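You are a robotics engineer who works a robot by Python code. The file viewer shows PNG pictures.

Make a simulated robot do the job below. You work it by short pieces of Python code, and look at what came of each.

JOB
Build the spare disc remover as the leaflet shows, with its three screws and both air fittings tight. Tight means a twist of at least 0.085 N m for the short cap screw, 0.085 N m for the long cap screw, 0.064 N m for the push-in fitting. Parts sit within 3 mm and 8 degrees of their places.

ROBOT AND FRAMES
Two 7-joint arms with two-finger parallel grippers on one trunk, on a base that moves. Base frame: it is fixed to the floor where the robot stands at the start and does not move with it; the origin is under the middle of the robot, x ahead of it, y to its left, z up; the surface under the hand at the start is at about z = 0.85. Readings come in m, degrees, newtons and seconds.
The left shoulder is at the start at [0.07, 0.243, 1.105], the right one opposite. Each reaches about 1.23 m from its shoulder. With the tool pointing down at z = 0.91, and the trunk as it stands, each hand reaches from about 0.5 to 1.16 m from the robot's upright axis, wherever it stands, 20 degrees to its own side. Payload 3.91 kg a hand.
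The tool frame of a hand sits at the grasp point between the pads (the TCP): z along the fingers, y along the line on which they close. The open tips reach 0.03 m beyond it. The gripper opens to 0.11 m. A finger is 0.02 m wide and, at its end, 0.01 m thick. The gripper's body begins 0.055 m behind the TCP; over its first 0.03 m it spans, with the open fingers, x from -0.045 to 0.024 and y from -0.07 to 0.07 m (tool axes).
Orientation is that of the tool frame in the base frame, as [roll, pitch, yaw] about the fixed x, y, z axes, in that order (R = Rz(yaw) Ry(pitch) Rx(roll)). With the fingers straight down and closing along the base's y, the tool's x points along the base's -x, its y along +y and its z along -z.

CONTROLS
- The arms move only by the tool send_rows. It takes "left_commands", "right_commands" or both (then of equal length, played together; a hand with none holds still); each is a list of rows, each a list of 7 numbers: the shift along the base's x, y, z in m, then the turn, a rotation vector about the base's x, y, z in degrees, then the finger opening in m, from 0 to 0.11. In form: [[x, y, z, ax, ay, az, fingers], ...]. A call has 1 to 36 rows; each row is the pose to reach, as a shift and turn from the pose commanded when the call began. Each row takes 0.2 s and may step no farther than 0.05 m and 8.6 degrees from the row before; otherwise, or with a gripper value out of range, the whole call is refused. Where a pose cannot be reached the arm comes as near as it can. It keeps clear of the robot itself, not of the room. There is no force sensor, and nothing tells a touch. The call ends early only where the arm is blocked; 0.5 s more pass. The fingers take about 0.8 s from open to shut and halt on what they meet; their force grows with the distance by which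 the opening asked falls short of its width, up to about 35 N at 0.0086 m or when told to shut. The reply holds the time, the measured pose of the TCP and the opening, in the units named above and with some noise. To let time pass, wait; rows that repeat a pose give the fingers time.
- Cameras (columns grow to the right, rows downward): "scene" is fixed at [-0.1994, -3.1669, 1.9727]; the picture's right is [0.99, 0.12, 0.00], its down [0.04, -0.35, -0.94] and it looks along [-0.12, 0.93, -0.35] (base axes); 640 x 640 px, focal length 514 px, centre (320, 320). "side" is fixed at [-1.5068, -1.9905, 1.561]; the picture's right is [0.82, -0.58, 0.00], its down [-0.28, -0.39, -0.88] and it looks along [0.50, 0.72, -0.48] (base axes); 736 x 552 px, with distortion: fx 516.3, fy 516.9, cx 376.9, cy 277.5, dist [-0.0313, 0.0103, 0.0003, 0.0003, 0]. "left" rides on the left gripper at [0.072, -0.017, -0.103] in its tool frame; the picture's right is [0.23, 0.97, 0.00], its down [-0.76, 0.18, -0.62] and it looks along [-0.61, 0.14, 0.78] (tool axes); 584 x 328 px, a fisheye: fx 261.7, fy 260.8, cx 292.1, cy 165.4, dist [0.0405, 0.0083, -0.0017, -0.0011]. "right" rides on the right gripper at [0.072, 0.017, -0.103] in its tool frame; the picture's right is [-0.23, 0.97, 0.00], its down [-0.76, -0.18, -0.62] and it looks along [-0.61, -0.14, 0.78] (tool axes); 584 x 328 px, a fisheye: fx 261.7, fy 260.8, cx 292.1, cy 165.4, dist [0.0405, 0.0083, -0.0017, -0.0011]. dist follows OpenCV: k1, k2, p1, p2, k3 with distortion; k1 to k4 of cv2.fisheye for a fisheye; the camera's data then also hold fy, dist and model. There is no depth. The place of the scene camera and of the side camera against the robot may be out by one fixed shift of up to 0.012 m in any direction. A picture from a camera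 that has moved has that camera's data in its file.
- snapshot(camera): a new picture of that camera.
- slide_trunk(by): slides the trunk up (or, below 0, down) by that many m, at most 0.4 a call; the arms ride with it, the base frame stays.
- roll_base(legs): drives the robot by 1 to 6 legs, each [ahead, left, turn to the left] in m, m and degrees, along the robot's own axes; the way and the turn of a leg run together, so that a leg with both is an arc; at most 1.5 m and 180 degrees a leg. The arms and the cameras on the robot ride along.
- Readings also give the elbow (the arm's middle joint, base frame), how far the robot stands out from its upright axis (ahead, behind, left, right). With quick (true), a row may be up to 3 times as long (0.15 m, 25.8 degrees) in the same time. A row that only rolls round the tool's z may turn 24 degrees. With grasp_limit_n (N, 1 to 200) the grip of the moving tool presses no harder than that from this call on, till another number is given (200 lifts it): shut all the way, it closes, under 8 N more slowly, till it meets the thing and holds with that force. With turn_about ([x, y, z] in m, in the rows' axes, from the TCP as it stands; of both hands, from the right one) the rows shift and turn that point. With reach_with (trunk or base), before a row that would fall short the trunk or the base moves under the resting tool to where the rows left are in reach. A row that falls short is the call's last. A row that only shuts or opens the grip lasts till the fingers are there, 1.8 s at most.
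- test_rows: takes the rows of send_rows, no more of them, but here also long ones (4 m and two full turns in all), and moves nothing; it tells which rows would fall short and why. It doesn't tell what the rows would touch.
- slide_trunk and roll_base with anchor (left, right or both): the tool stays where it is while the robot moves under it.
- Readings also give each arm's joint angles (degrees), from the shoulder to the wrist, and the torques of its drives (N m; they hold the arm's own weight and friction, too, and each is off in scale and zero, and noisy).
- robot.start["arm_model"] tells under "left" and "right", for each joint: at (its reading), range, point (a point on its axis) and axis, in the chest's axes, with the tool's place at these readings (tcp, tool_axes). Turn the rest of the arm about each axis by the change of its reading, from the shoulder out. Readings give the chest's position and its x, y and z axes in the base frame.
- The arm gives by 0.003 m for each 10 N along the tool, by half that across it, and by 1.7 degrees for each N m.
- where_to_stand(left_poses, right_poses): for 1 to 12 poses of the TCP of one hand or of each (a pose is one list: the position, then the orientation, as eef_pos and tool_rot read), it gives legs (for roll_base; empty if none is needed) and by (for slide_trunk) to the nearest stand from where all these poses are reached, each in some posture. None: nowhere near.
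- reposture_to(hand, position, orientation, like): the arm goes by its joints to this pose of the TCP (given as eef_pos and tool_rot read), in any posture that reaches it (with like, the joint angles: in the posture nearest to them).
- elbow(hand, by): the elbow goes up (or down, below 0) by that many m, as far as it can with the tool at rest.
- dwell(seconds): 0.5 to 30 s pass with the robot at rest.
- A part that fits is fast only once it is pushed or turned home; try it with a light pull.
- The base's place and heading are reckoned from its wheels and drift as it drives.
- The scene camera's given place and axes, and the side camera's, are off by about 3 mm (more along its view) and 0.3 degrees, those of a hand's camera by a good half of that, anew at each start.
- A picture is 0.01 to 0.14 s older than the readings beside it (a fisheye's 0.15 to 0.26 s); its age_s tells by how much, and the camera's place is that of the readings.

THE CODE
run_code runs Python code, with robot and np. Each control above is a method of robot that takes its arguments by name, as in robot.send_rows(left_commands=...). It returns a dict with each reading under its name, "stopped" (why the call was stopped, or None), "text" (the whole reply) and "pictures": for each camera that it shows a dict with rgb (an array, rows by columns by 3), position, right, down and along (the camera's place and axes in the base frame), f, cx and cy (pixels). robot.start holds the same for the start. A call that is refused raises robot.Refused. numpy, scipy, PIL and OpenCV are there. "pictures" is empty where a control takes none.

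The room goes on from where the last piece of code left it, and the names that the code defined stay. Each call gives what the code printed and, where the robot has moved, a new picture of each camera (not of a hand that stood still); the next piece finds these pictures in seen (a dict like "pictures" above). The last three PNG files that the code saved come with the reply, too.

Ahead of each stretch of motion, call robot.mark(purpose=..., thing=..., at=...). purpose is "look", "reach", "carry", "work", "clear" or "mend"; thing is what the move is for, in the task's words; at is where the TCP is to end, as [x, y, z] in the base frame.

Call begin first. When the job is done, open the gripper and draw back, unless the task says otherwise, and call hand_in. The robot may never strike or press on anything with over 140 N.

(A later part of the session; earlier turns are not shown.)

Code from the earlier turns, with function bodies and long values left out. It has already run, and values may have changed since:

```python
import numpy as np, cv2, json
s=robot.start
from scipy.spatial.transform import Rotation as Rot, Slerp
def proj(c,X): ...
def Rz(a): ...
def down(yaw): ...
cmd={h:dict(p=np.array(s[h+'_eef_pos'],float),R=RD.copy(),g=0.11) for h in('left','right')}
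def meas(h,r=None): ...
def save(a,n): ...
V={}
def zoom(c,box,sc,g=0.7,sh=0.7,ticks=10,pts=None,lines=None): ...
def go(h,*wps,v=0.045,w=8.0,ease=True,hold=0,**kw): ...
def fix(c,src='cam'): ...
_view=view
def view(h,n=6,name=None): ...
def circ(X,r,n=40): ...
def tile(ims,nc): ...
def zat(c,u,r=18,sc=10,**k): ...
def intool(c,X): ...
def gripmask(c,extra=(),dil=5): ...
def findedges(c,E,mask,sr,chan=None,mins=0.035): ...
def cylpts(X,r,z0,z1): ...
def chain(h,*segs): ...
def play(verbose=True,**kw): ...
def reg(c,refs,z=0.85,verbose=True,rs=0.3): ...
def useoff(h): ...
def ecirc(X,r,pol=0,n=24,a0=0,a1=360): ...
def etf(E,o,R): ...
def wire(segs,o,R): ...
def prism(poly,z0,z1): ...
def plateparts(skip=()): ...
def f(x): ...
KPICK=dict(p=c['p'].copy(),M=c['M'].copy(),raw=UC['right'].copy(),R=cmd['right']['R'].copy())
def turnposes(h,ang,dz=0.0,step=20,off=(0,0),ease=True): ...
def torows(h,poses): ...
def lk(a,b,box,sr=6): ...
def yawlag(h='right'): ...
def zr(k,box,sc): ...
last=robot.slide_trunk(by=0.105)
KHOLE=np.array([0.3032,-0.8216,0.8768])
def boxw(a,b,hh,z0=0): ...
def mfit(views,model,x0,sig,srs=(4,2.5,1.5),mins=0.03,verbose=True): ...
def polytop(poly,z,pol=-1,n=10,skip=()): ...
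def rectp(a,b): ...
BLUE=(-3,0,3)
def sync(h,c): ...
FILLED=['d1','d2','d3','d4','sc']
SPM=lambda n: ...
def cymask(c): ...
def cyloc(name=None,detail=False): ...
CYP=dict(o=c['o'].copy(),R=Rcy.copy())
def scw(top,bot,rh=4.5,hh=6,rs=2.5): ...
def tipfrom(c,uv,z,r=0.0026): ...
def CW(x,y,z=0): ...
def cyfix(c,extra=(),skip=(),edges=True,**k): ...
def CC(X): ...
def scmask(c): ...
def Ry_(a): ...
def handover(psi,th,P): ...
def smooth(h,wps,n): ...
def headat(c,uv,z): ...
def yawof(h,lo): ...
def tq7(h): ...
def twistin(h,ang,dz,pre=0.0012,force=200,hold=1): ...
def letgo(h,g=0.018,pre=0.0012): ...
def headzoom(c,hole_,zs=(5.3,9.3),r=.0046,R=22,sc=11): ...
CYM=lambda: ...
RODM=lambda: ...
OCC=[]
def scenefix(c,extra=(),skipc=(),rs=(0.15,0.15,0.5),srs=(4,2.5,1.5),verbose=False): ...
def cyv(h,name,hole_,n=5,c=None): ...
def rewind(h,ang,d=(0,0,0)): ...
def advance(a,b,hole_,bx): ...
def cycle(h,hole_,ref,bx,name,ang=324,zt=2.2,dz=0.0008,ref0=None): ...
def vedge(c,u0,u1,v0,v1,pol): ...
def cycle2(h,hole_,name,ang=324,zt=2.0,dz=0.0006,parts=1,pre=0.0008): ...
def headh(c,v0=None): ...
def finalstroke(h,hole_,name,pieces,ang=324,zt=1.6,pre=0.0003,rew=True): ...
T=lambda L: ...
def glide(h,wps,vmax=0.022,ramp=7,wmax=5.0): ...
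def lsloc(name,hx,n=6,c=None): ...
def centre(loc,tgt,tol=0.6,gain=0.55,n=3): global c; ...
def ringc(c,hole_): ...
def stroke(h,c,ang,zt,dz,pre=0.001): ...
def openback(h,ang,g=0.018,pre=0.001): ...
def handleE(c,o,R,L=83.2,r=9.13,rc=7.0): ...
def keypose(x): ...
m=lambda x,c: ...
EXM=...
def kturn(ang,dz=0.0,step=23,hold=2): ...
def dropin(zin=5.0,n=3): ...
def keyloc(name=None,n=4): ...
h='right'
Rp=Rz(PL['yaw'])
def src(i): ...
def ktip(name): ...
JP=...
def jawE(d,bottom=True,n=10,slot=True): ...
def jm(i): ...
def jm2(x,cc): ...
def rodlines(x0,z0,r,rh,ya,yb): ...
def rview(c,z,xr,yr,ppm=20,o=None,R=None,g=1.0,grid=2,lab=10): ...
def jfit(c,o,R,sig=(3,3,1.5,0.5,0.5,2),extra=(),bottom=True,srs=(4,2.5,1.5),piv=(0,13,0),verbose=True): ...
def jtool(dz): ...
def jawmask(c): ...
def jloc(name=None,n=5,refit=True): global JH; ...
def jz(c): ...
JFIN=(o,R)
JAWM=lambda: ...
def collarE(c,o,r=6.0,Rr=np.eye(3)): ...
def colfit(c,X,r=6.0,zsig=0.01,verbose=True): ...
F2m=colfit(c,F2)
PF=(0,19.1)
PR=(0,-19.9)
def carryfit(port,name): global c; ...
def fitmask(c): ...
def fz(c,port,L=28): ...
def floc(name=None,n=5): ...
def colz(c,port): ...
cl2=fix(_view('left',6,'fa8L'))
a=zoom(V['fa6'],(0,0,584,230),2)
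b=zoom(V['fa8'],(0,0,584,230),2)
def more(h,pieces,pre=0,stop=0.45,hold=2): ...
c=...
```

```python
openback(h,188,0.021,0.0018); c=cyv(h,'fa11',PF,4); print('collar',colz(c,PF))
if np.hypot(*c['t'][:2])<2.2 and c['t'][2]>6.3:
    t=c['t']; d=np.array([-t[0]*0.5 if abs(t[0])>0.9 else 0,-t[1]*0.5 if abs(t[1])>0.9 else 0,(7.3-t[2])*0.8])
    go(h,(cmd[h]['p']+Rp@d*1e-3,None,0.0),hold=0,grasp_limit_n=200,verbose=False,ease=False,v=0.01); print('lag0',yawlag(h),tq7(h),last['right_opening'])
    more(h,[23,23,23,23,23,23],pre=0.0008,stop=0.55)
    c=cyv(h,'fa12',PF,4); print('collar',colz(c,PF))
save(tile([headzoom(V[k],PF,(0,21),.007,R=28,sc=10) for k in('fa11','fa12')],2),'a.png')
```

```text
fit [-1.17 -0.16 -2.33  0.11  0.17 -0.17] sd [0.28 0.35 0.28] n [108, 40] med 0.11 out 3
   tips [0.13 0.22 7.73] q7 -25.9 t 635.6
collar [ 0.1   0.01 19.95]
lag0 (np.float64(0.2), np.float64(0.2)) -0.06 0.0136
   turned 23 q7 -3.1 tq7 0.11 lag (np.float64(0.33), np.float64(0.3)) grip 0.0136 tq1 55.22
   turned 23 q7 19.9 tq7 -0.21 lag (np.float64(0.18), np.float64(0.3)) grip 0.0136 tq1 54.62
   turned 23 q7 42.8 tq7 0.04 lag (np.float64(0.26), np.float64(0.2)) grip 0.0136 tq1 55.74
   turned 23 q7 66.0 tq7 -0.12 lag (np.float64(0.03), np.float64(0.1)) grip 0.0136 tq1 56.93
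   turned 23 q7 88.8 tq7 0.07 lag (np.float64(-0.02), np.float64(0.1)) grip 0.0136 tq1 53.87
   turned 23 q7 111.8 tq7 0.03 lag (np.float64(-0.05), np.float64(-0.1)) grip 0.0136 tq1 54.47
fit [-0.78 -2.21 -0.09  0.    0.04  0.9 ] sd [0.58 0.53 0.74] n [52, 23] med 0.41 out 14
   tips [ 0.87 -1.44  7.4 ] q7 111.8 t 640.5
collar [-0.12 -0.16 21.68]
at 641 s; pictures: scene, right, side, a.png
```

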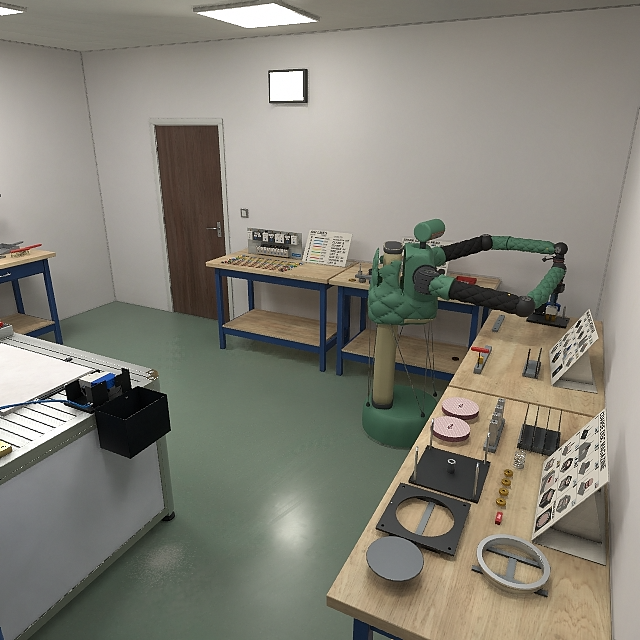

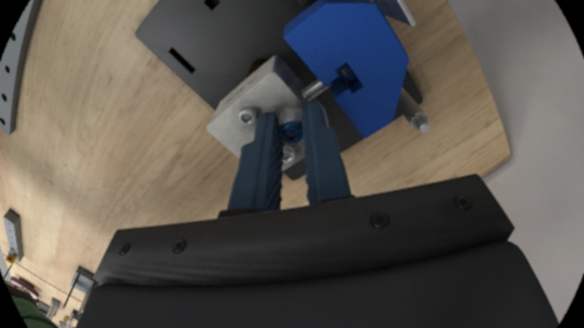

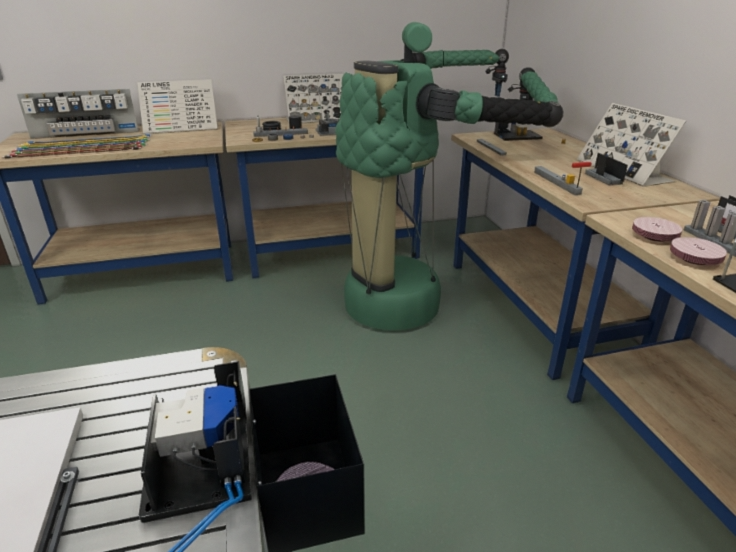

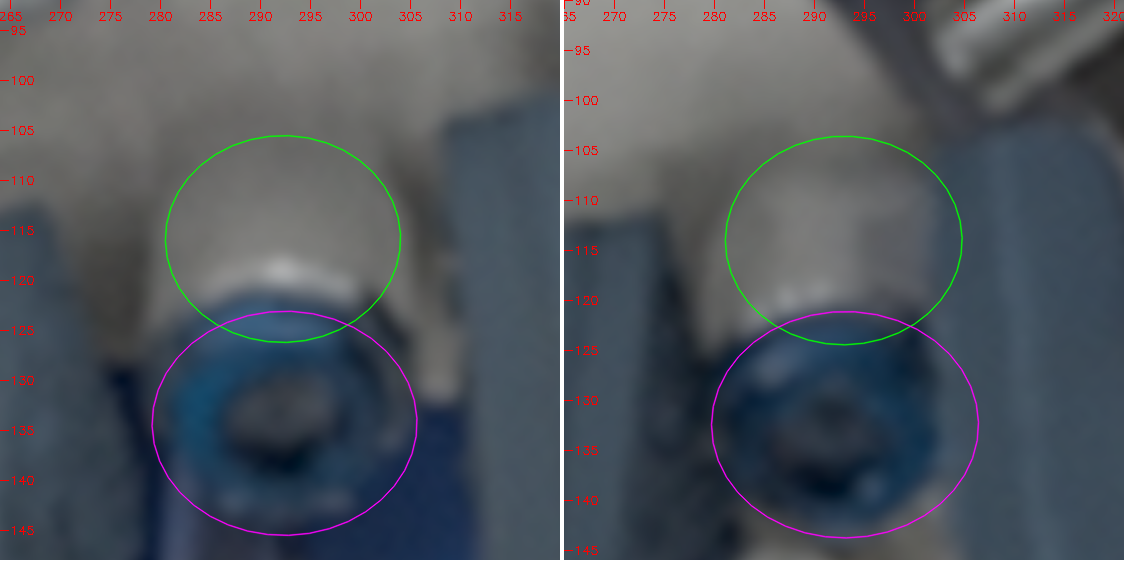

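```python
def more(h,pieces,pre=0,stop=0.45,hold=2):
    out=[]
    for a in pieces:
        ps=turnposes(h,-a,-pre,step=23.5,ease=False); pre=0
        play(**{h:ps+[ps[-1]]*hold},verbose=False); lg=yawlag(h); out.append((tq7(h),np.mean(lg))); print('   turned',a,'q7',last[h+'_joint angles'][6],'tq7',tq7(h),'lag %.2f %.2f'%lg,'grip',last[h+'_opening'],'tq1',last[h+'_joint torques'][0],'t',last['clock'])
        if np.mean(lg)>stop: break
    print('   mean',np.mean(out,0)); return np.mean(lg)>stop
done=more(h,[25,25],stop=0.55,hold=0)
if not done:
    openback(h,188,0.021,0.0012); c=cyv(h,'fa13',PF,4); print('collar',colz(c,PF))
    t=c['t']
    if np.hypot(*t[:2])<2.2 and t[2]>6.3:
        d=np.array([-t[0]*0.5 if abs(t[0])>0.9 else 0,-t[1]*0.5 if abs(t[1])>0.9 else 0,(7.3-t[2])*0.8])
        go(h,(cmd[h]['p']+Rp@d*1e-3,None,0.0),hold=0,grasp_limit_n=200,verbose=False,ease=False,v=0.01); print('lag0',yawlag(h),tq7(h),last['right_opening'])
        more(h,[23,23,23,23,23,23],pre=0.0008,stop=0.7,hold=0)
```

```text
turned 25 q7 136.4 tq7 0.1 lag 0.38 0.30 grip 0.0136 tq1 53.31 t 641.3
   turned 25 q7 161.2 tq7 0.06 lag 0.09 0.20 grip 0.0136 tq1 56.34 t 642.2
   mean [0.08   0.2425]
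fit [ 1.34  1.91 -0.9   0.14  0.04  0.43] sd [0.27 0.35 0.28] n [107, 42] med 0.11 out 3
   tips [-0.07  2.43  7.88] q7 -25.7 t 645.3
collar [ 0.18  0.01 19.55]
at 645 s; pictures: scene, right, side
```

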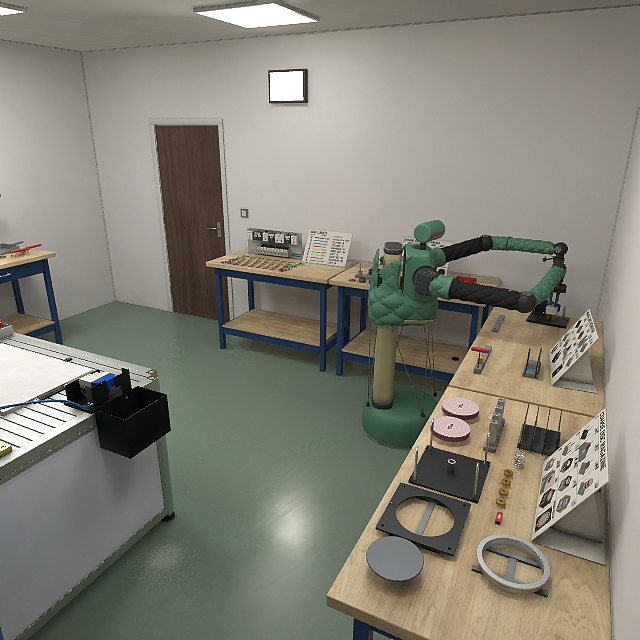

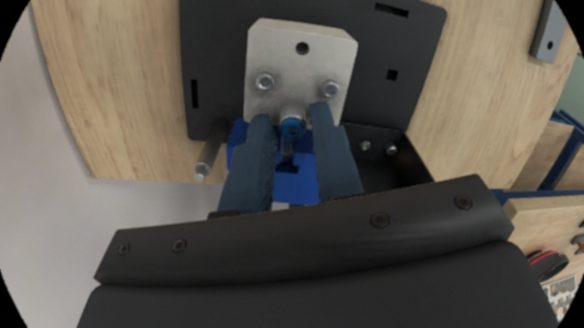

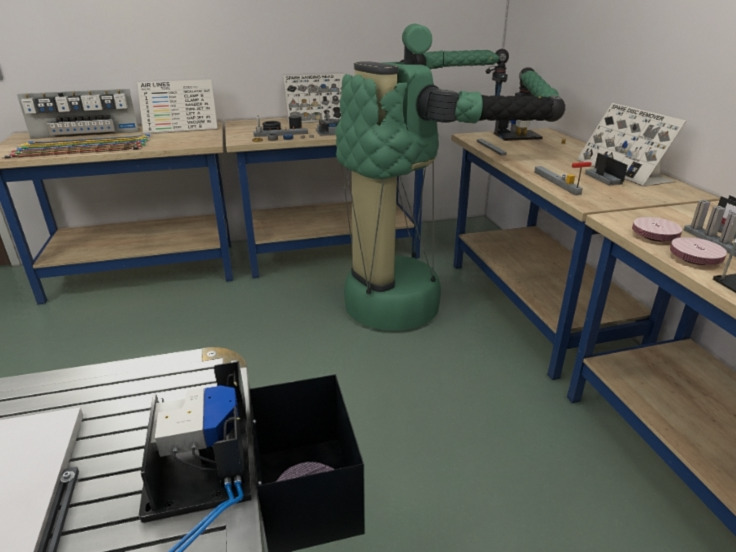

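```python
t=c['t']; d=np.array([-t[0]*0.5,-t[1]*0.6,(7.3-t[2])*0.8])
go(h,(cmd[h]['p']+Rp@d*1e-3,None,0.0),hold=0,grasp_limit_n=200,verbose=False,ease=False,v=0.01); print('lag0',yawlag(h),tq7(h),last['right_opening'])
more(h,[23,23,23,23,23,23,23,23],pre=0.0008,stop=0.7,hold=0)
```

```text
lag0 (np.float64(-0.06), np.float64(0.0)) 0.06 0.0135
   turned 23 q7 -3.2 tq7 -0.2 lag 0.41 0.30 grip 0.0135 tq1 55.56 t 646.6
   turned 23 q7 19.9 tq7 -0.12 lag 0.21 0.20 grip 0.0135 tq1 55.51 t 647.2
   turned 23 q7 43.0 tq7 -0.2 lag 0.06 0.10 grip 0.0135 tq1 57.04 t 647.9
   turned 23 q7 65.5 tq7 -0.23 lag 0.41 0.50 grip 0.0135 tq1 56.0 t 648.4
   turned 23 q7 89.1 tq7 -0.04 lag 0.12 0.20 grip 0.0137 tq1 55.95 t 649.2
   turned 23 q7 111.8 tq7 0.06 lag 0.17 0.20 grip 0.0137 tq1 56.4 t 650.0
   turned 23 q7 134.7 tq7 0.09 lag 0.36 0.40 grip 0.0137 tq1 56.31 t 650.6
   turned 23 q7 157.5 tq7 0.01 lag 0.20 0.20 grip 0.0137 tq1 57.11 t 651.1
   mean [-0.0788  0.2525]
at 651 s; pictures: scene, right, side
```

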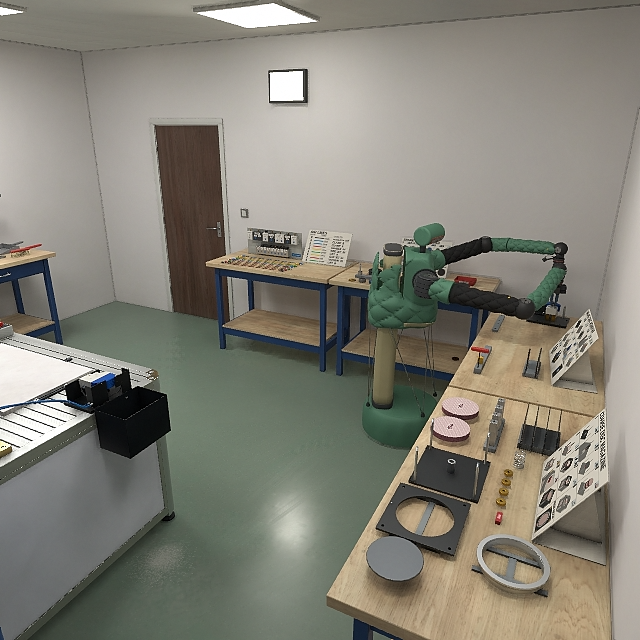

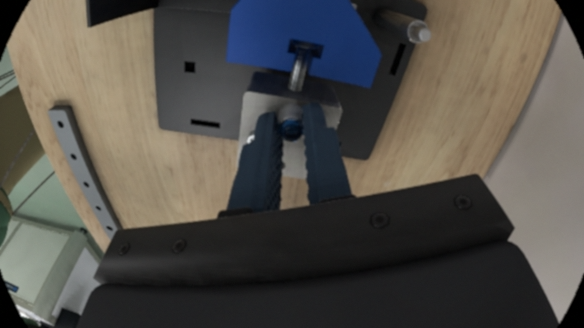

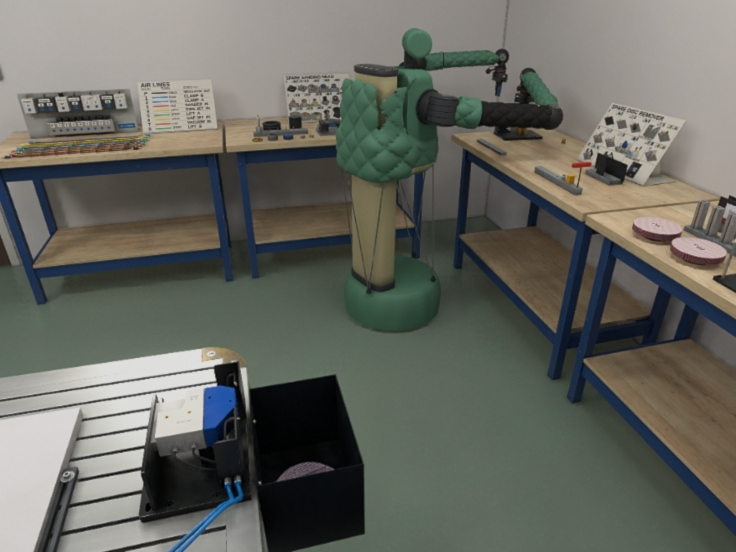

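```python
openback(h,313,0.021,0.0012); c=cyv(h,'fa14',PF,6)
def colz2(c,port,show=False):
    c=dict(c); X=CW(*port,20)
    Ec=etf(np.vstack([polytop([(x_,y_-0.42) for x_,y_ in rectp(57.86,57.63)],0,-1,30)]),CYP['o'],Rp)
    mk=gripmask(c,[cylpts(CW(*port),0.008,X[2]-0.02,X[2]+0.002)]+OCC+EXM,dil=3); c1=dict(c); c2=dict(c)
    def m(x,cc):
        sh=Rp@np.array([x[0],x[1],x[2]])*1e-3
        if cc is c1: E=Ec.copy(); E[:,:3]+=sh; return E
        o=X+sh+[0,0,x[3]*1e-3]; q=cc['position']-o; a=np.degrees(np.arctan2(q[1],q[0]))
        return etf(np.vstack([ecirc((0,0,0),5.95,-1,10,a+140,a+220),ecirc((0,0,-3.0),5.95,-1,10,a-40,a+40)]),o,np.eye(3))
    x=mfit([(c1,mk,None),(c2,mk*0,BLUE)],m,[0,0,0,0],[1,1,.4,3],srs=(3,2,1.5),verbose=False,mins=0.02)
    E=m(x,c2); u,n,ok,st=findedges(c,E,mk*0,2,BLUE,0.02); r=((u-proj(c,E[:,:3]))*n).sum(1)
    print(c['name'],'q7',c['q'][6],'shift',np.round(x[:3],2),'collar z %.2f'%(20+x[3]),'far res %.2f near res %.2f'%(np.median(r[:10]),np.median(r[10:])),len(c1['ep']))
    return zat(c,CW(*port,12),26,7,lines=[[E[:10,:3],E[10:,:3]]])
ims=[colz2(V[k],PF) for k in['fa5','fa7','fa9','fa14','fa6','fa10','fa11','fa13']]
save(tile(ims,4),'a.png')
```

```text
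fit [-2.13  0.5   0.28  0.06  0.08  0.33] sd [0.68 0.74 0.54] n [62, 6] med 0.31 out 3
   tips [ 0.41 -0.91  7.51] q7 -154.8 t 655.9
fa5 q7 -154.5 shift [-0.37  1.29 -0.36] collar z 23.90 far res 0.50 near res 0.40 38
fa7 q7 -154.8 shift [-0.58  1.23 -0.67] collar z 23.21 far res 0.10 near res 0.25 45
fa9 q7 -154.7 shift [-0.38  1.19 -0.54] collar z 22.22 far res 0.30 near res 0.25 49
fa14 q7 -154.8 shift [-0.52  1.18 -0.5 ] collar z 21.06 far res 0.15 near res 0.05 42
fa6 q7 161.7 shift [-0.05  1.43  0.19] collar z 22.90 far res -0.10 near res -0.25 41
fa10 q7 161.5 shift [0.07 0.92 0.34] collar z 21.25 far res 0.15 near res 0.10 43
fa11 q7 -25.9 shift [0.02 0.01 0.45] collar z 19.87 far res -0.25 near res -0.65 73
fa13 q7 -25.7 shift [0.04 0.13 0.48] collar z 19.85 far res -1.15 near res 0.00 76
at 656 s; pictures: scene, right, side, a.png
```

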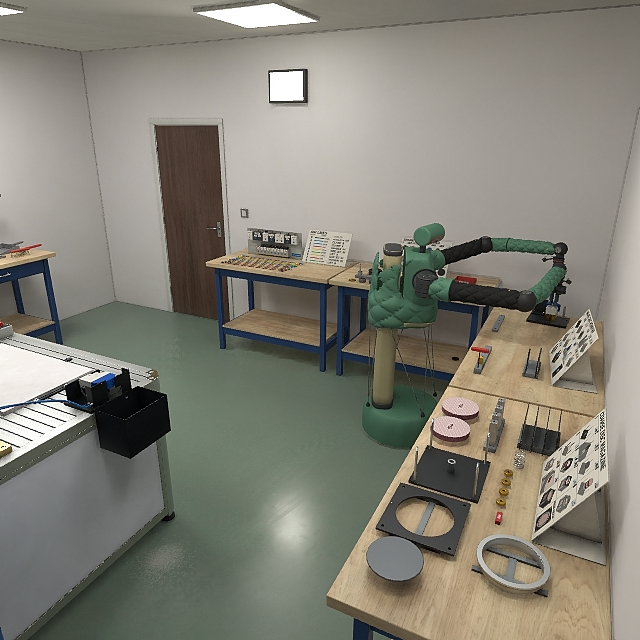

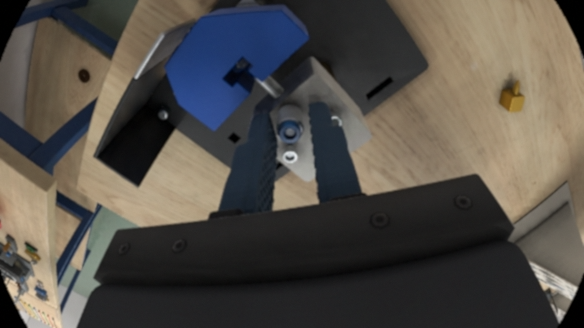

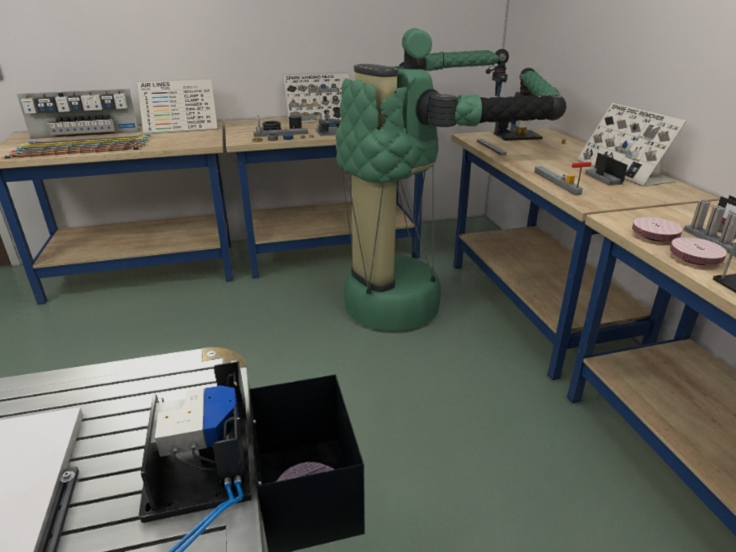

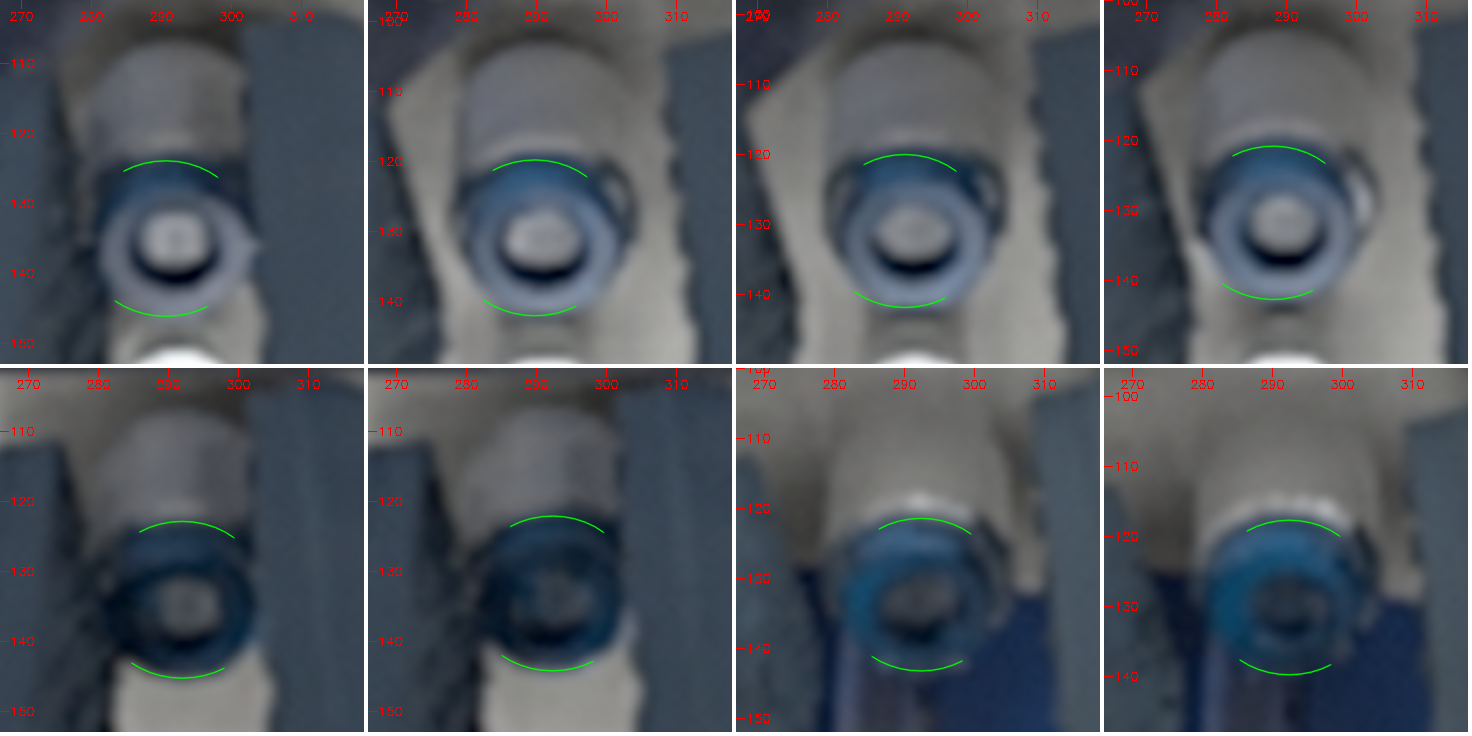

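```python
def slow(h,n,a=1.2,rows=3):
    out=[]
    for i in range(n):
        t0=last['clock']; ps=turnposes(h,-a*rows,0,step=a+1e-6,ease=False); play(**{h:ps},verbose=False)
        lg=np.degrees(Rot.from_matrix(meas(h)[1]@cmd[h]['R'].T).as_rotvec())[2]; out.append((tq7(h),lg,last['clock']-t0))
    out=np.array(out); print(np.round(out,2).tolist(),'mean',np.round(out.mean(0),3)); return out
t=c['t']; d=np.array([0,-t[1]*0.5,0])
go(h,(cmd[h]['p']+Rp@d*1e-3,None,0.0),hold=0,grasp_limit_n=200,verbose=False,ease=False,v=0.01); print('lag0',yawlag(h),tq7(h),last['right_opening'])
ps=turnposes(h,-20,-0.0005,step=10,ease=False); play(right=ps,verbose=False)
S1=slow(h,5)
```

```text
lag0 (np.float64(0.12), np.float64(0.1)) 0.03 0.0134
[[-0.05, 0.2, 0.9], [0.08, 0.5, 0.8], [-0.06, 0.4, 0.9], [0.06, 0.5, 0.9], [-0.08, 0.3, 0.8]] mean [-0.01  0.38  0.86]
at 662 s; pictures: scene, right, side
```

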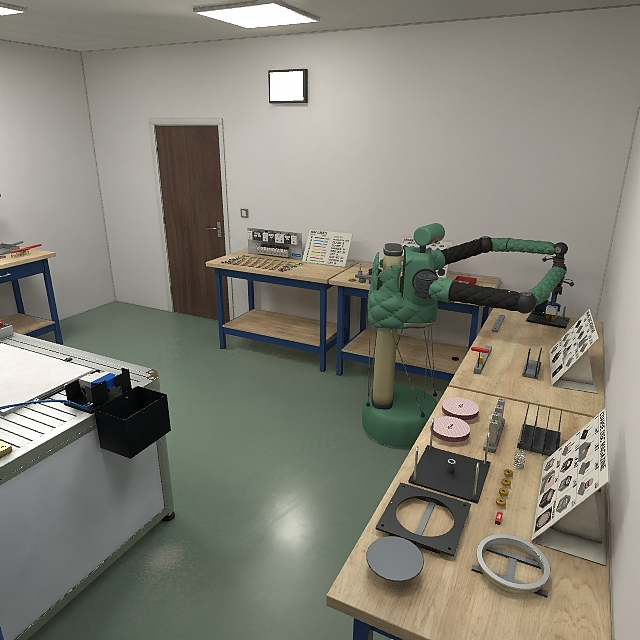

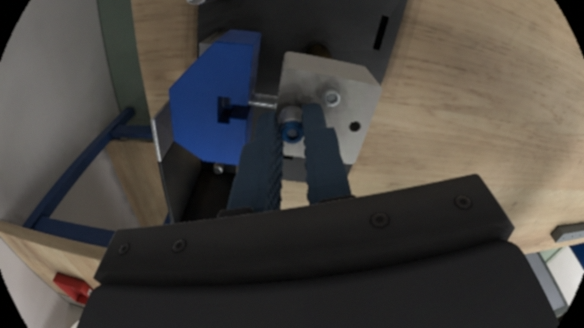

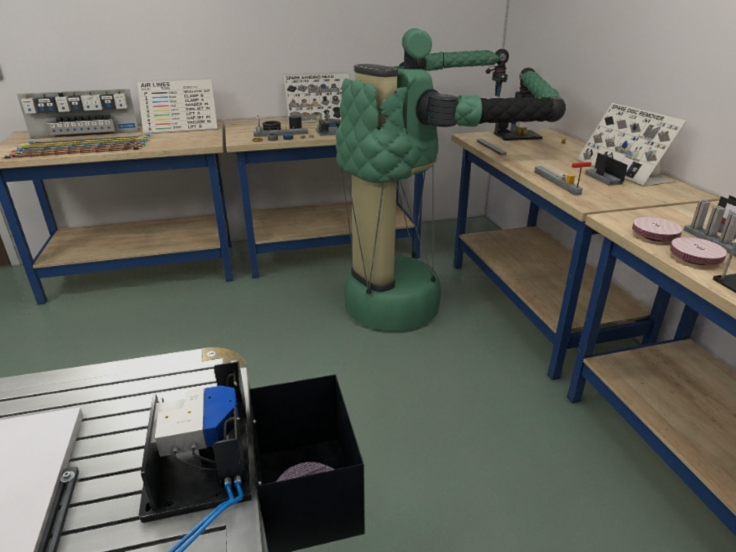

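```python
S0=np.array([0.3205,-0.775,0.8768])
ims=[]
for k in ['fa1','fa3','lt3','ls2','k1','kc2']:
    c=V[k]; d=np.linalg.norm(c['position']-S0); r=int(0.035/d*262)+6
    ims.append(zat(c,S0+[0,0,0.018],r,200/r,lines=[wire(boxw(24,24,32,0),S0,Rz(70))])); cv2.putText(ims[-1],k,(320,390),0,0.8,(255,0,0),2)
save(tile(ims,3),'a.png')
save(tile([zr('l2',(190,10,300,85),7),zr('l3',(220,10,345,115),5)],2),'b.png')
```

```text
at 662 s; pictures: a.png, b.png
```

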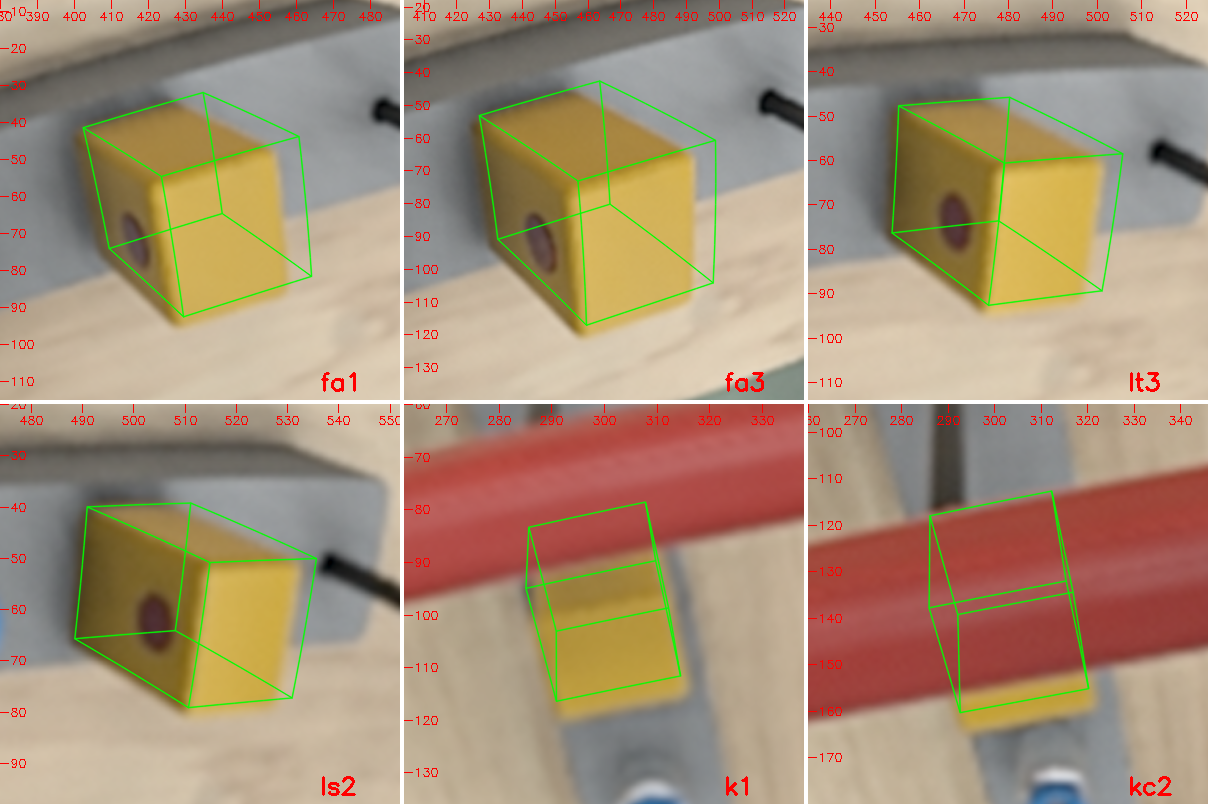

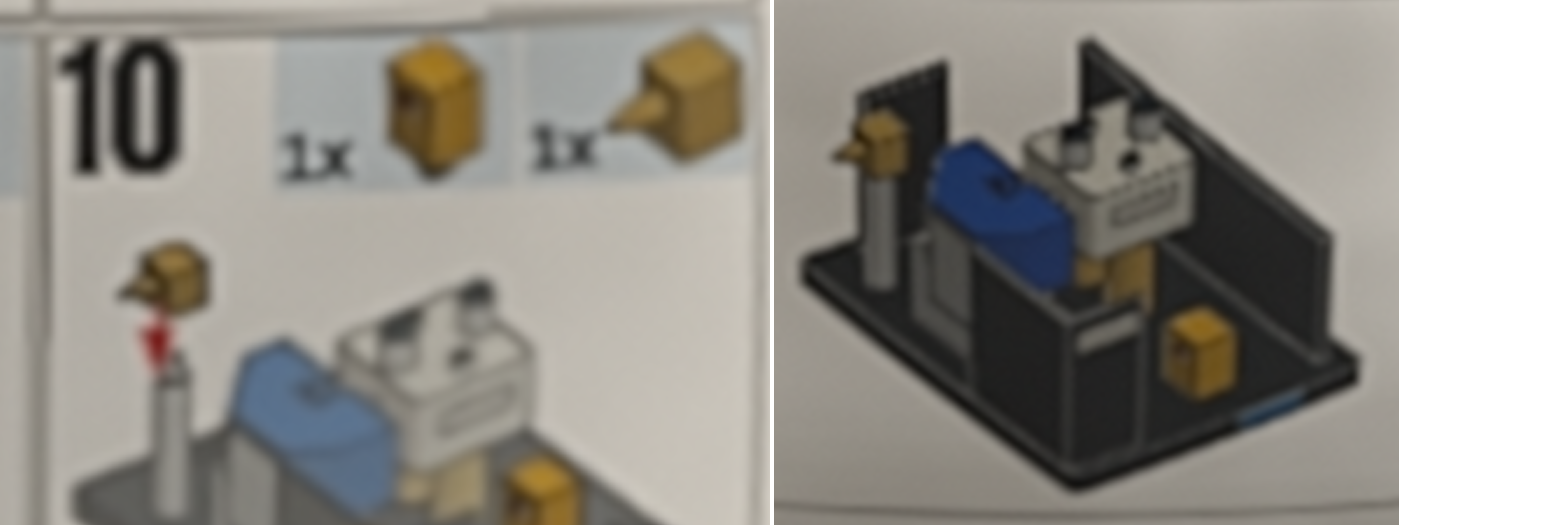

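```python
robot.mark(purpose='clear',thing='push-in fitting 1',at=list(map(float,cmd[h]['p']+[0,0,0.04])))
letgo(h,0.024,0.0015)
OCC.append(cylpts(CW(*PF),0.008,CYP['o'][2],CYP['o'][2]+0.022)); SKIP=('s1','s2','pf')
useoff(h); p=cmd[h]['p'].copy(); F2=F2m.copy(); hov=F2+[0,0,0.045]; Ry=down(160)
robot.mark(purpose='reach',thing='push-in fitting 2',at=list(map(float,F2+[0,0,0.013])))
ps=chain(h,([(p+[0,0,0.018],None,None)],dict(v=0.018,ease=False)),([(p+[-0.01,-0.015,0.045],None,None),((0.55,-0.44,1.02),down(166),None),(hov+[0.02,0.04,0.025],Ry,None),(hov,None,None)],dict(v=0.045)))
r=robot.test_rows(right_commands=torows(h,ps)); print(r['text'][:300],len(ps))
if 'every row' in r['text']:
    play(right=ps+[ps[-1]]*2)
    c=view('right',8,'fb1'); reg(c,[V['fa1'],V['fa3'],V['lt3'],V['lt5']],0.85)
    F2m=colfit(c,F2); print(F2m,intool(c,F2m)*1e3)
    save(zoom(c,(200,20,584,200),3,lines=[[circ(F2m,.006)],np.linspace(KHOLE,KHOLE+[0,0,0.095],8),np.linspace(KHOLE+[0,0,0.095]-KPICK['R'][:,1]*.04,KHOLE+[0,0,0.095]+KPICK['R'][:,1]*.04,8)]),'a.png')
```

```text
every row is in reach 24
right pos [ 0.3325 -0.7309  0.9438] err mm [-4.1 -3.1  2.2] rot err [-0.1  0.   0.2] open 0.0243 q [82.3, 121.1, -82.2, 124.8, 93.6, -88.4, -156.3] t 668.5
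cam-tool [ 0.3334 -0.7292  0.9432] vs reading mm [ 0.9  1.7 -0.6] vs cmd [-3.2 -1.5  1.6] rot [0.   0.06 0.21]
reg [-2.78 -2.47  0.01  0.07 -0.13  0.02] sd [0.09 0.08 0.05] n 118 rms 0.77 tool [ 0.3308 -0.7316  0.9431] true-raw [ 354.8 -662.1 1061.3]
mfit [ 0.32  0.4  -0.    5.84] 
  sd [0.09 0.08 0.01 0.06] n [26] med 0.25 out 2
[ 0.3369 -0.7273  0.8966] [ 4.2485 -5.956  46.5023]
at 669 s; pictures: scene, right, side, a.png
```

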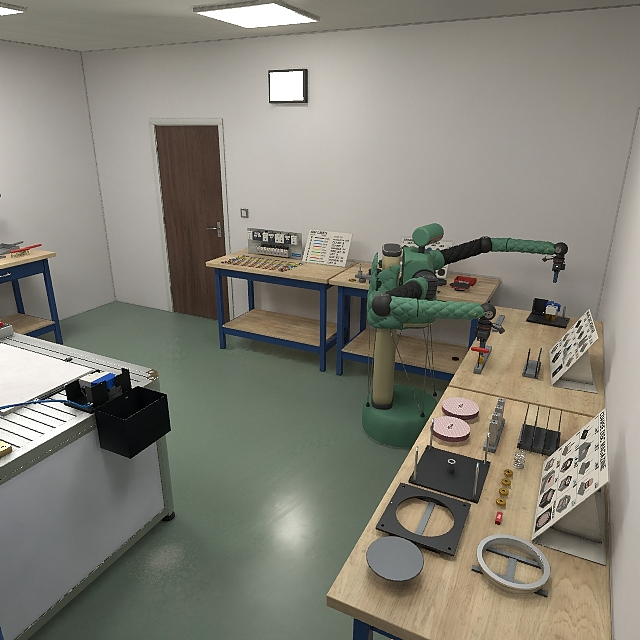

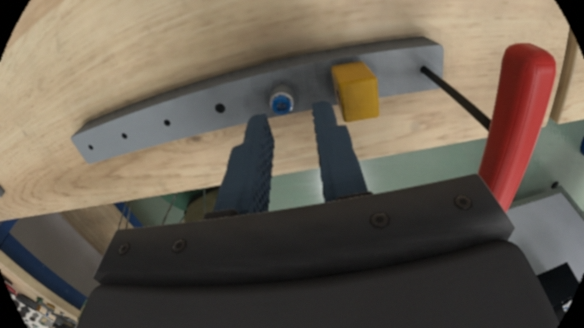

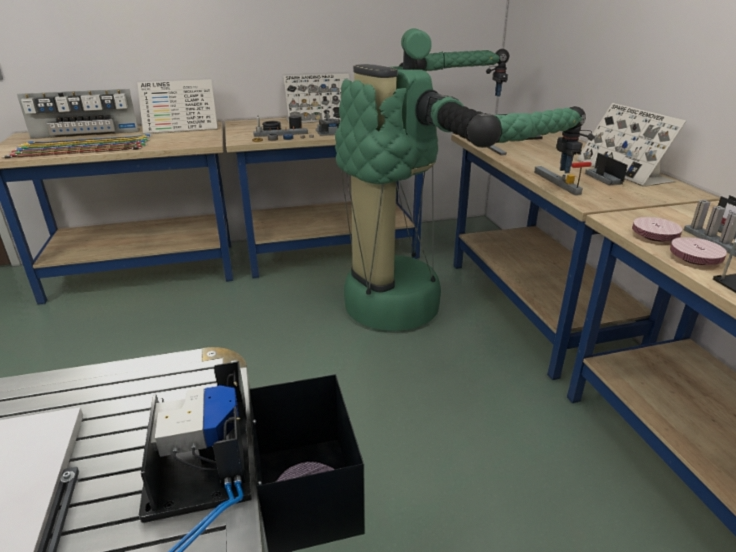

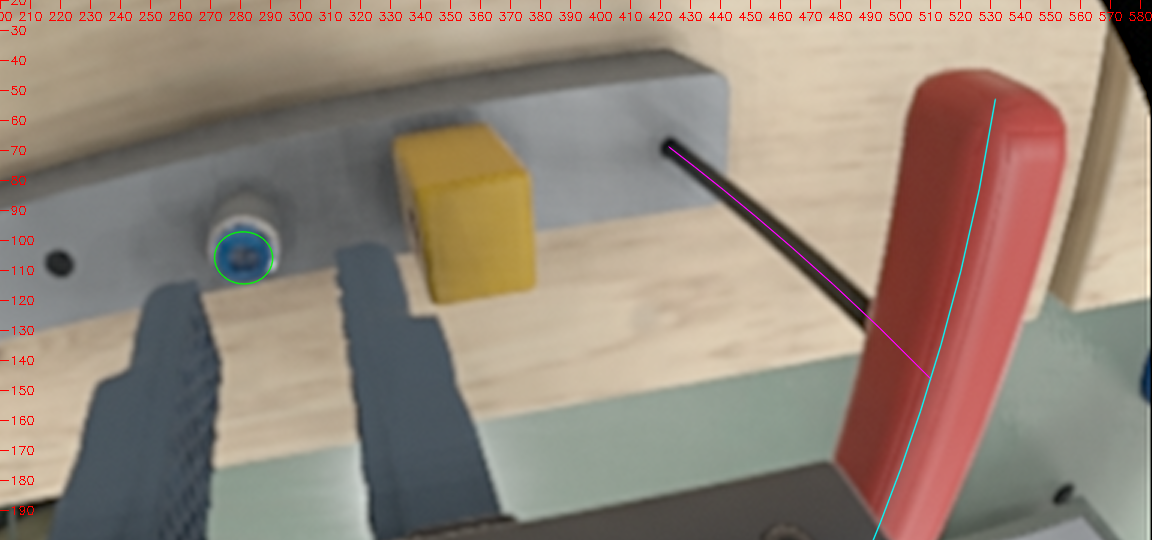

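```python
sync(h,c); g=np.array([F2m[0],F2m[1],0.8768+0.0335])
ps=smooth(h,[(g+[0,0,0.024],None,0.024),(g+[0,0,0.016],None,0.024)],4); play(right=ps+[ps[-1]]*2,verbose=False)
c=view('right',4,'fb2'); reg(c,[V['fb1'],V['fa3']],0.85); X=colfit(c,F2m); e=intool(c,X); print('collar in tool',e*1e3)
if abs(e[0])<0.004 and abs(e[1])<0.003:
    ps=smooth(h,[(cmd[h]['p']+c['M']@(e*[0.6,0.6,0])+[0,0,g[2]-c['p'][2]],None,0.022)],4); play(right=ps+[ps[-1]]*2,verbose=False)
    c=view('right',4,'fb3'); reg(c,[V['fb1'],V['fb2']],0.85); X=colfit(c,X); e=intool(c,X); print('collar in tool',e*1e3,'tips over rack',(c['p'][2]-0.03-0.8768)*1e3)
    if abs(e[0])>0.0012 or abs(e[1])>0.001:
        go(h,(cmd[h]['p']+c['M']@(e*[0.6,0.6,0]),None,0.019),ease=False,hold=1,verbose=False)
    go(h,(None,None,0.0),hold=1,grasp_limit_n=200)
    c=view('right',6,'fb4'); reg(c,[V['fb1'],V['fb3']],0.85); X=colfit(c,X); FH=intool(c,X); print('collar in tool',FH*1e3,'tips over rack',(c['p'][2]-0.03-0.8768)*1e3)
    save(tile([zoom(V[k],(276,100,308,152),14) for k in('fa3','fb4')],2),'a.png')
```

```text
cam-tool [ 0.3429 -0.724   0.926 ] vs reading mm [ 0.7 -1.3  0.8] vs cmd [ 6.   3.3 -0.3] rot [-0.11  0.03  0.23]
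reg [-2.03  1.03 -0.52  0.19 -0.07  0.02] sd [0.09 0.08 0.05] n 79 rms 0.68 tool [ 0.3409 -0.7227  0.9255] true-raw [ 358.8 -657.5 1060.5]
mfit [-0.03 -0.31 -0.    5.92] 
  sd [0.1  0.08 0.01 0.06] n [26] med 0.29 out 5
collar in tool [-2.1571  6.0953 28.8739]
at 670 s; pictures: scene, right, side
```

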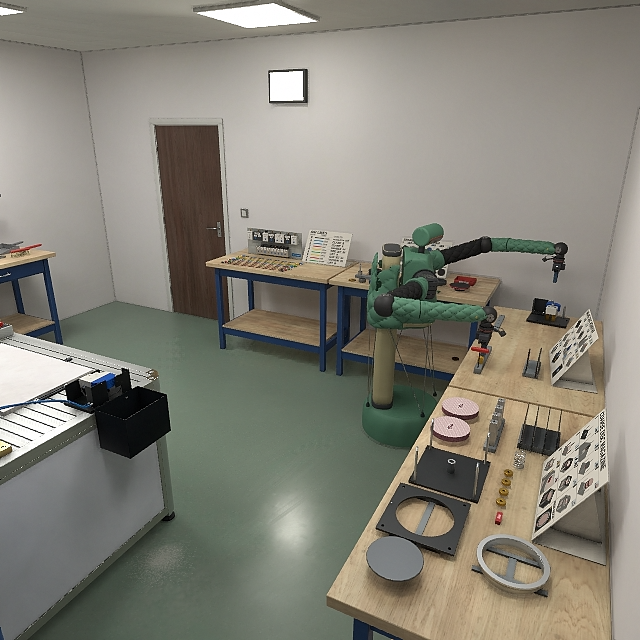

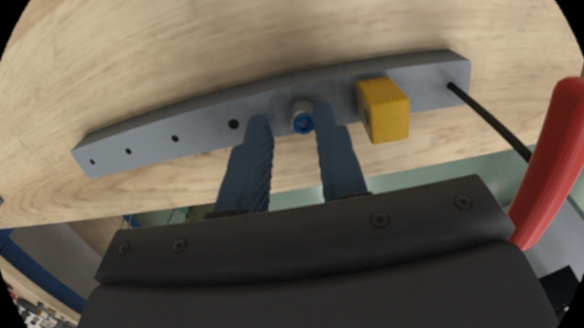

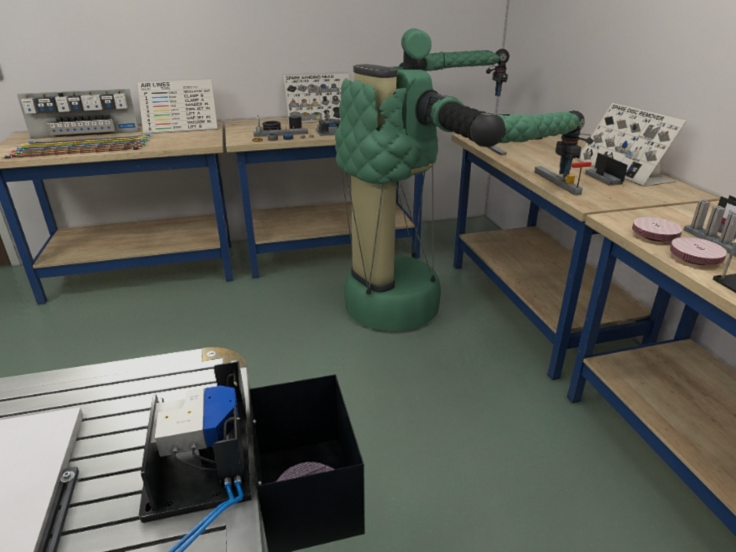

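```python
d=c['M']@(e*[0.8,0.85,0]); p=cmd[h]['p']+d
ps=chain(h,([(p+[0,0,0.0005],None,0.024)],dict(v=0.003,ease=False)),([(p+[0,0,g[2]-c['p'][2]],None,0.023)],dict(v=0.006,ease=False)))
play(right=ps+[ps[-1]]*2,verbose=False)
c=view('right',4,'fb3'); reg(c,[V['fb1'],V['fb2']],0.85); X=colfit(c,X); e=intool(c,X); print('collar in tool',e*1e3,'tips over rack',(c['p'][2]-0.03-0.8768)*1e3)
if abs(e[0])<0.003 and abs(e[1])<0.003:
    if abs(e[0])>0.0012 or abs(e[1])>0.001:
        go(h,(cmd[h]['p']+c['M']@(e*[0.6,0.6,0]),None,0.019),ease=False,hold=1,verbose=False)
    go(h,(None,None,0.0),hold=1,grasp_limit_n=200)
    c=view('right',6,'fb4'); reg(c,[V['fb1'],V['fb3']],0.85); X=colfit(c,X); FH=intool(c,X); print('collar in tool',FH*1e3,'tips over rack',(c['p'][2]-0.03-0.8768)*1e3)
    save(tile([zoom(V[k],(276,100,308,152),14) for k in('fa3','fb4')],2),'a.png')
```

```text
cam-tool [ 0.3384 -0.7287  0.9113] vs reading mm [0.8 0.5 1.4] vs cmd [4.8 3.  0.2] rot [-0.06  0.13  0.23]
reg [-1.41  0.77 -1.95  0.28 -0.08  0.  ] sd [0.08 0.07 0.03] n 72 rms 0.68 tool [ 0.3371 -0.7274  0.9095] true-raw [ 358.3 -657.9 1059.6]
mfit [0.33 0.33 0.   6.18] 
  sd [0.08 0.08 0.01 0.06] n [22] med 0.26 out 2
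collar in tool [ 0.1077 -0.0618 12.8528] tips over rack 2.652738795500875
right pos [ 0.3376 -0.7292  0.9101] err mm [ 4.1  2.4 -1. ] rot err [0.1 0.3 0.2] open 0.0135 q [83.3, 120.1, -87.7, 124.6, 90.7, -85.0, -155.6] t 672.4
cam-tool [ 0.3383 -0.7287  0.9115] vs reading mm [0.7 0.5 1.4] vs cmd [4.7 3.  0.4] rot [-0.01  0.19  0.22]
reg [-1.52  0.43 -1.56  0.24 -0.11 -0.02] sd [0.05 0.05 0.02] n 79 rms 0.65 tool [ 0.3369 -0.7278  0.91  ] true-raw [ 358.2 -658.3 1060.2]
mfit [ 0.15 -0.22  0.    6.44] 
  sd [0.1  0.09 0.01 0.06] n [24] med 0.26 out 5
collar in tool [ 0.3501 -0.3037 13.3897] tips over rack 3.1895142998961123
at 672 s; pictures: scene, right, side, a.png
```

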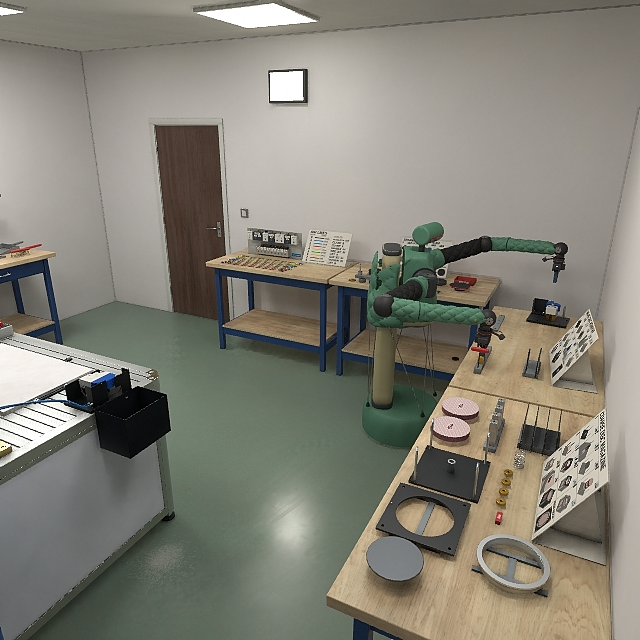

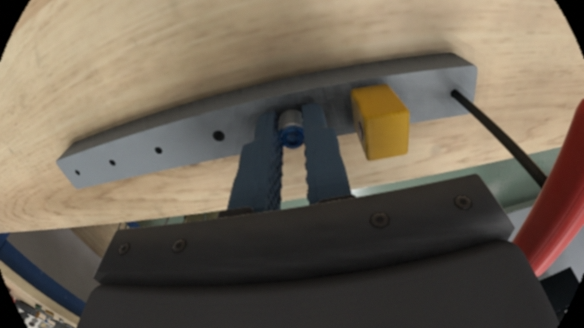

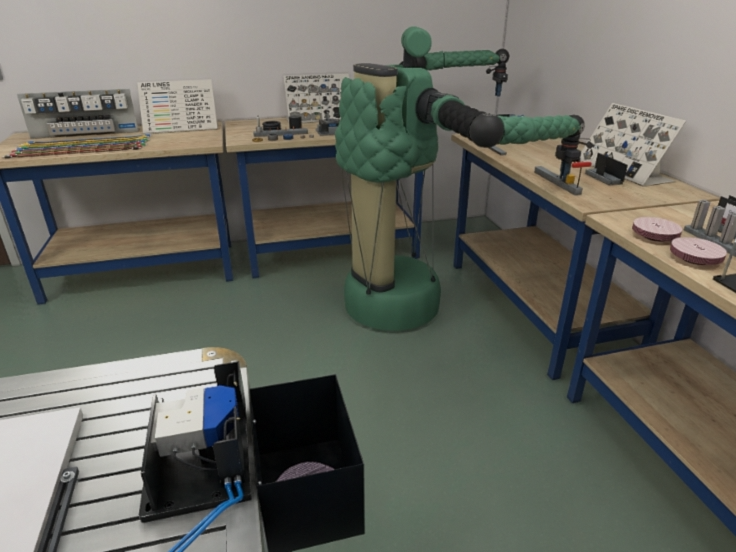

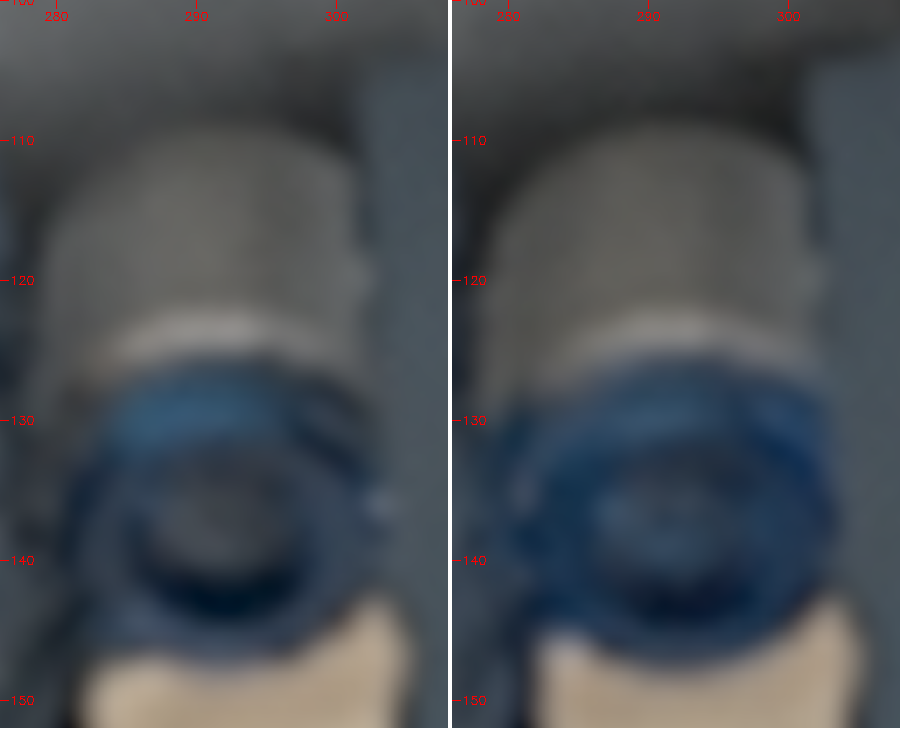

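```python
FH=np.array([0.0002,-0.0001,0.0134])
c=carryfit(PR,'fb5')
print(CC(c['p']+c['M']@(FH+[0,0,0.0202])), 'vs rack',lk(V['fb4'],c,(284,124,300,146)),'vs first',lk(V['fa4'],c,(284,124,300,143)))
save(fz(c,PR),'a.png'); save(tile([zoom(V[k],(276,100,308,152),12) for k in('fb4','fb5','fa4')],3),'b.png')
```

```text
every row is in reach 34
right pos [ 0.8551 -0.0644  0.9985] err mm [-1.3  0.5 -0.1] rot err [-0.1  0.1 -0.2] open 0.0135 q [87.8, 28.7, -78.3, 88.9, 87.3, -100.3, -154.1] t 681.7
fit [-1.58  0.57 -0.28  0.14  0.04  0.4 ] sd [0.56 0.63 0.59] n [69, 17] med 0.23 out 14
[ -2.3451 -19.0606  14.1342] vs rack (array([-0.198 , -1.2292]), np.float32(0.57174903)) vs first (array([0.0589, 2.0272]), np.float32(0.9703159))
at 682 s; pictures: scene, right, side, a.png, b.png
```

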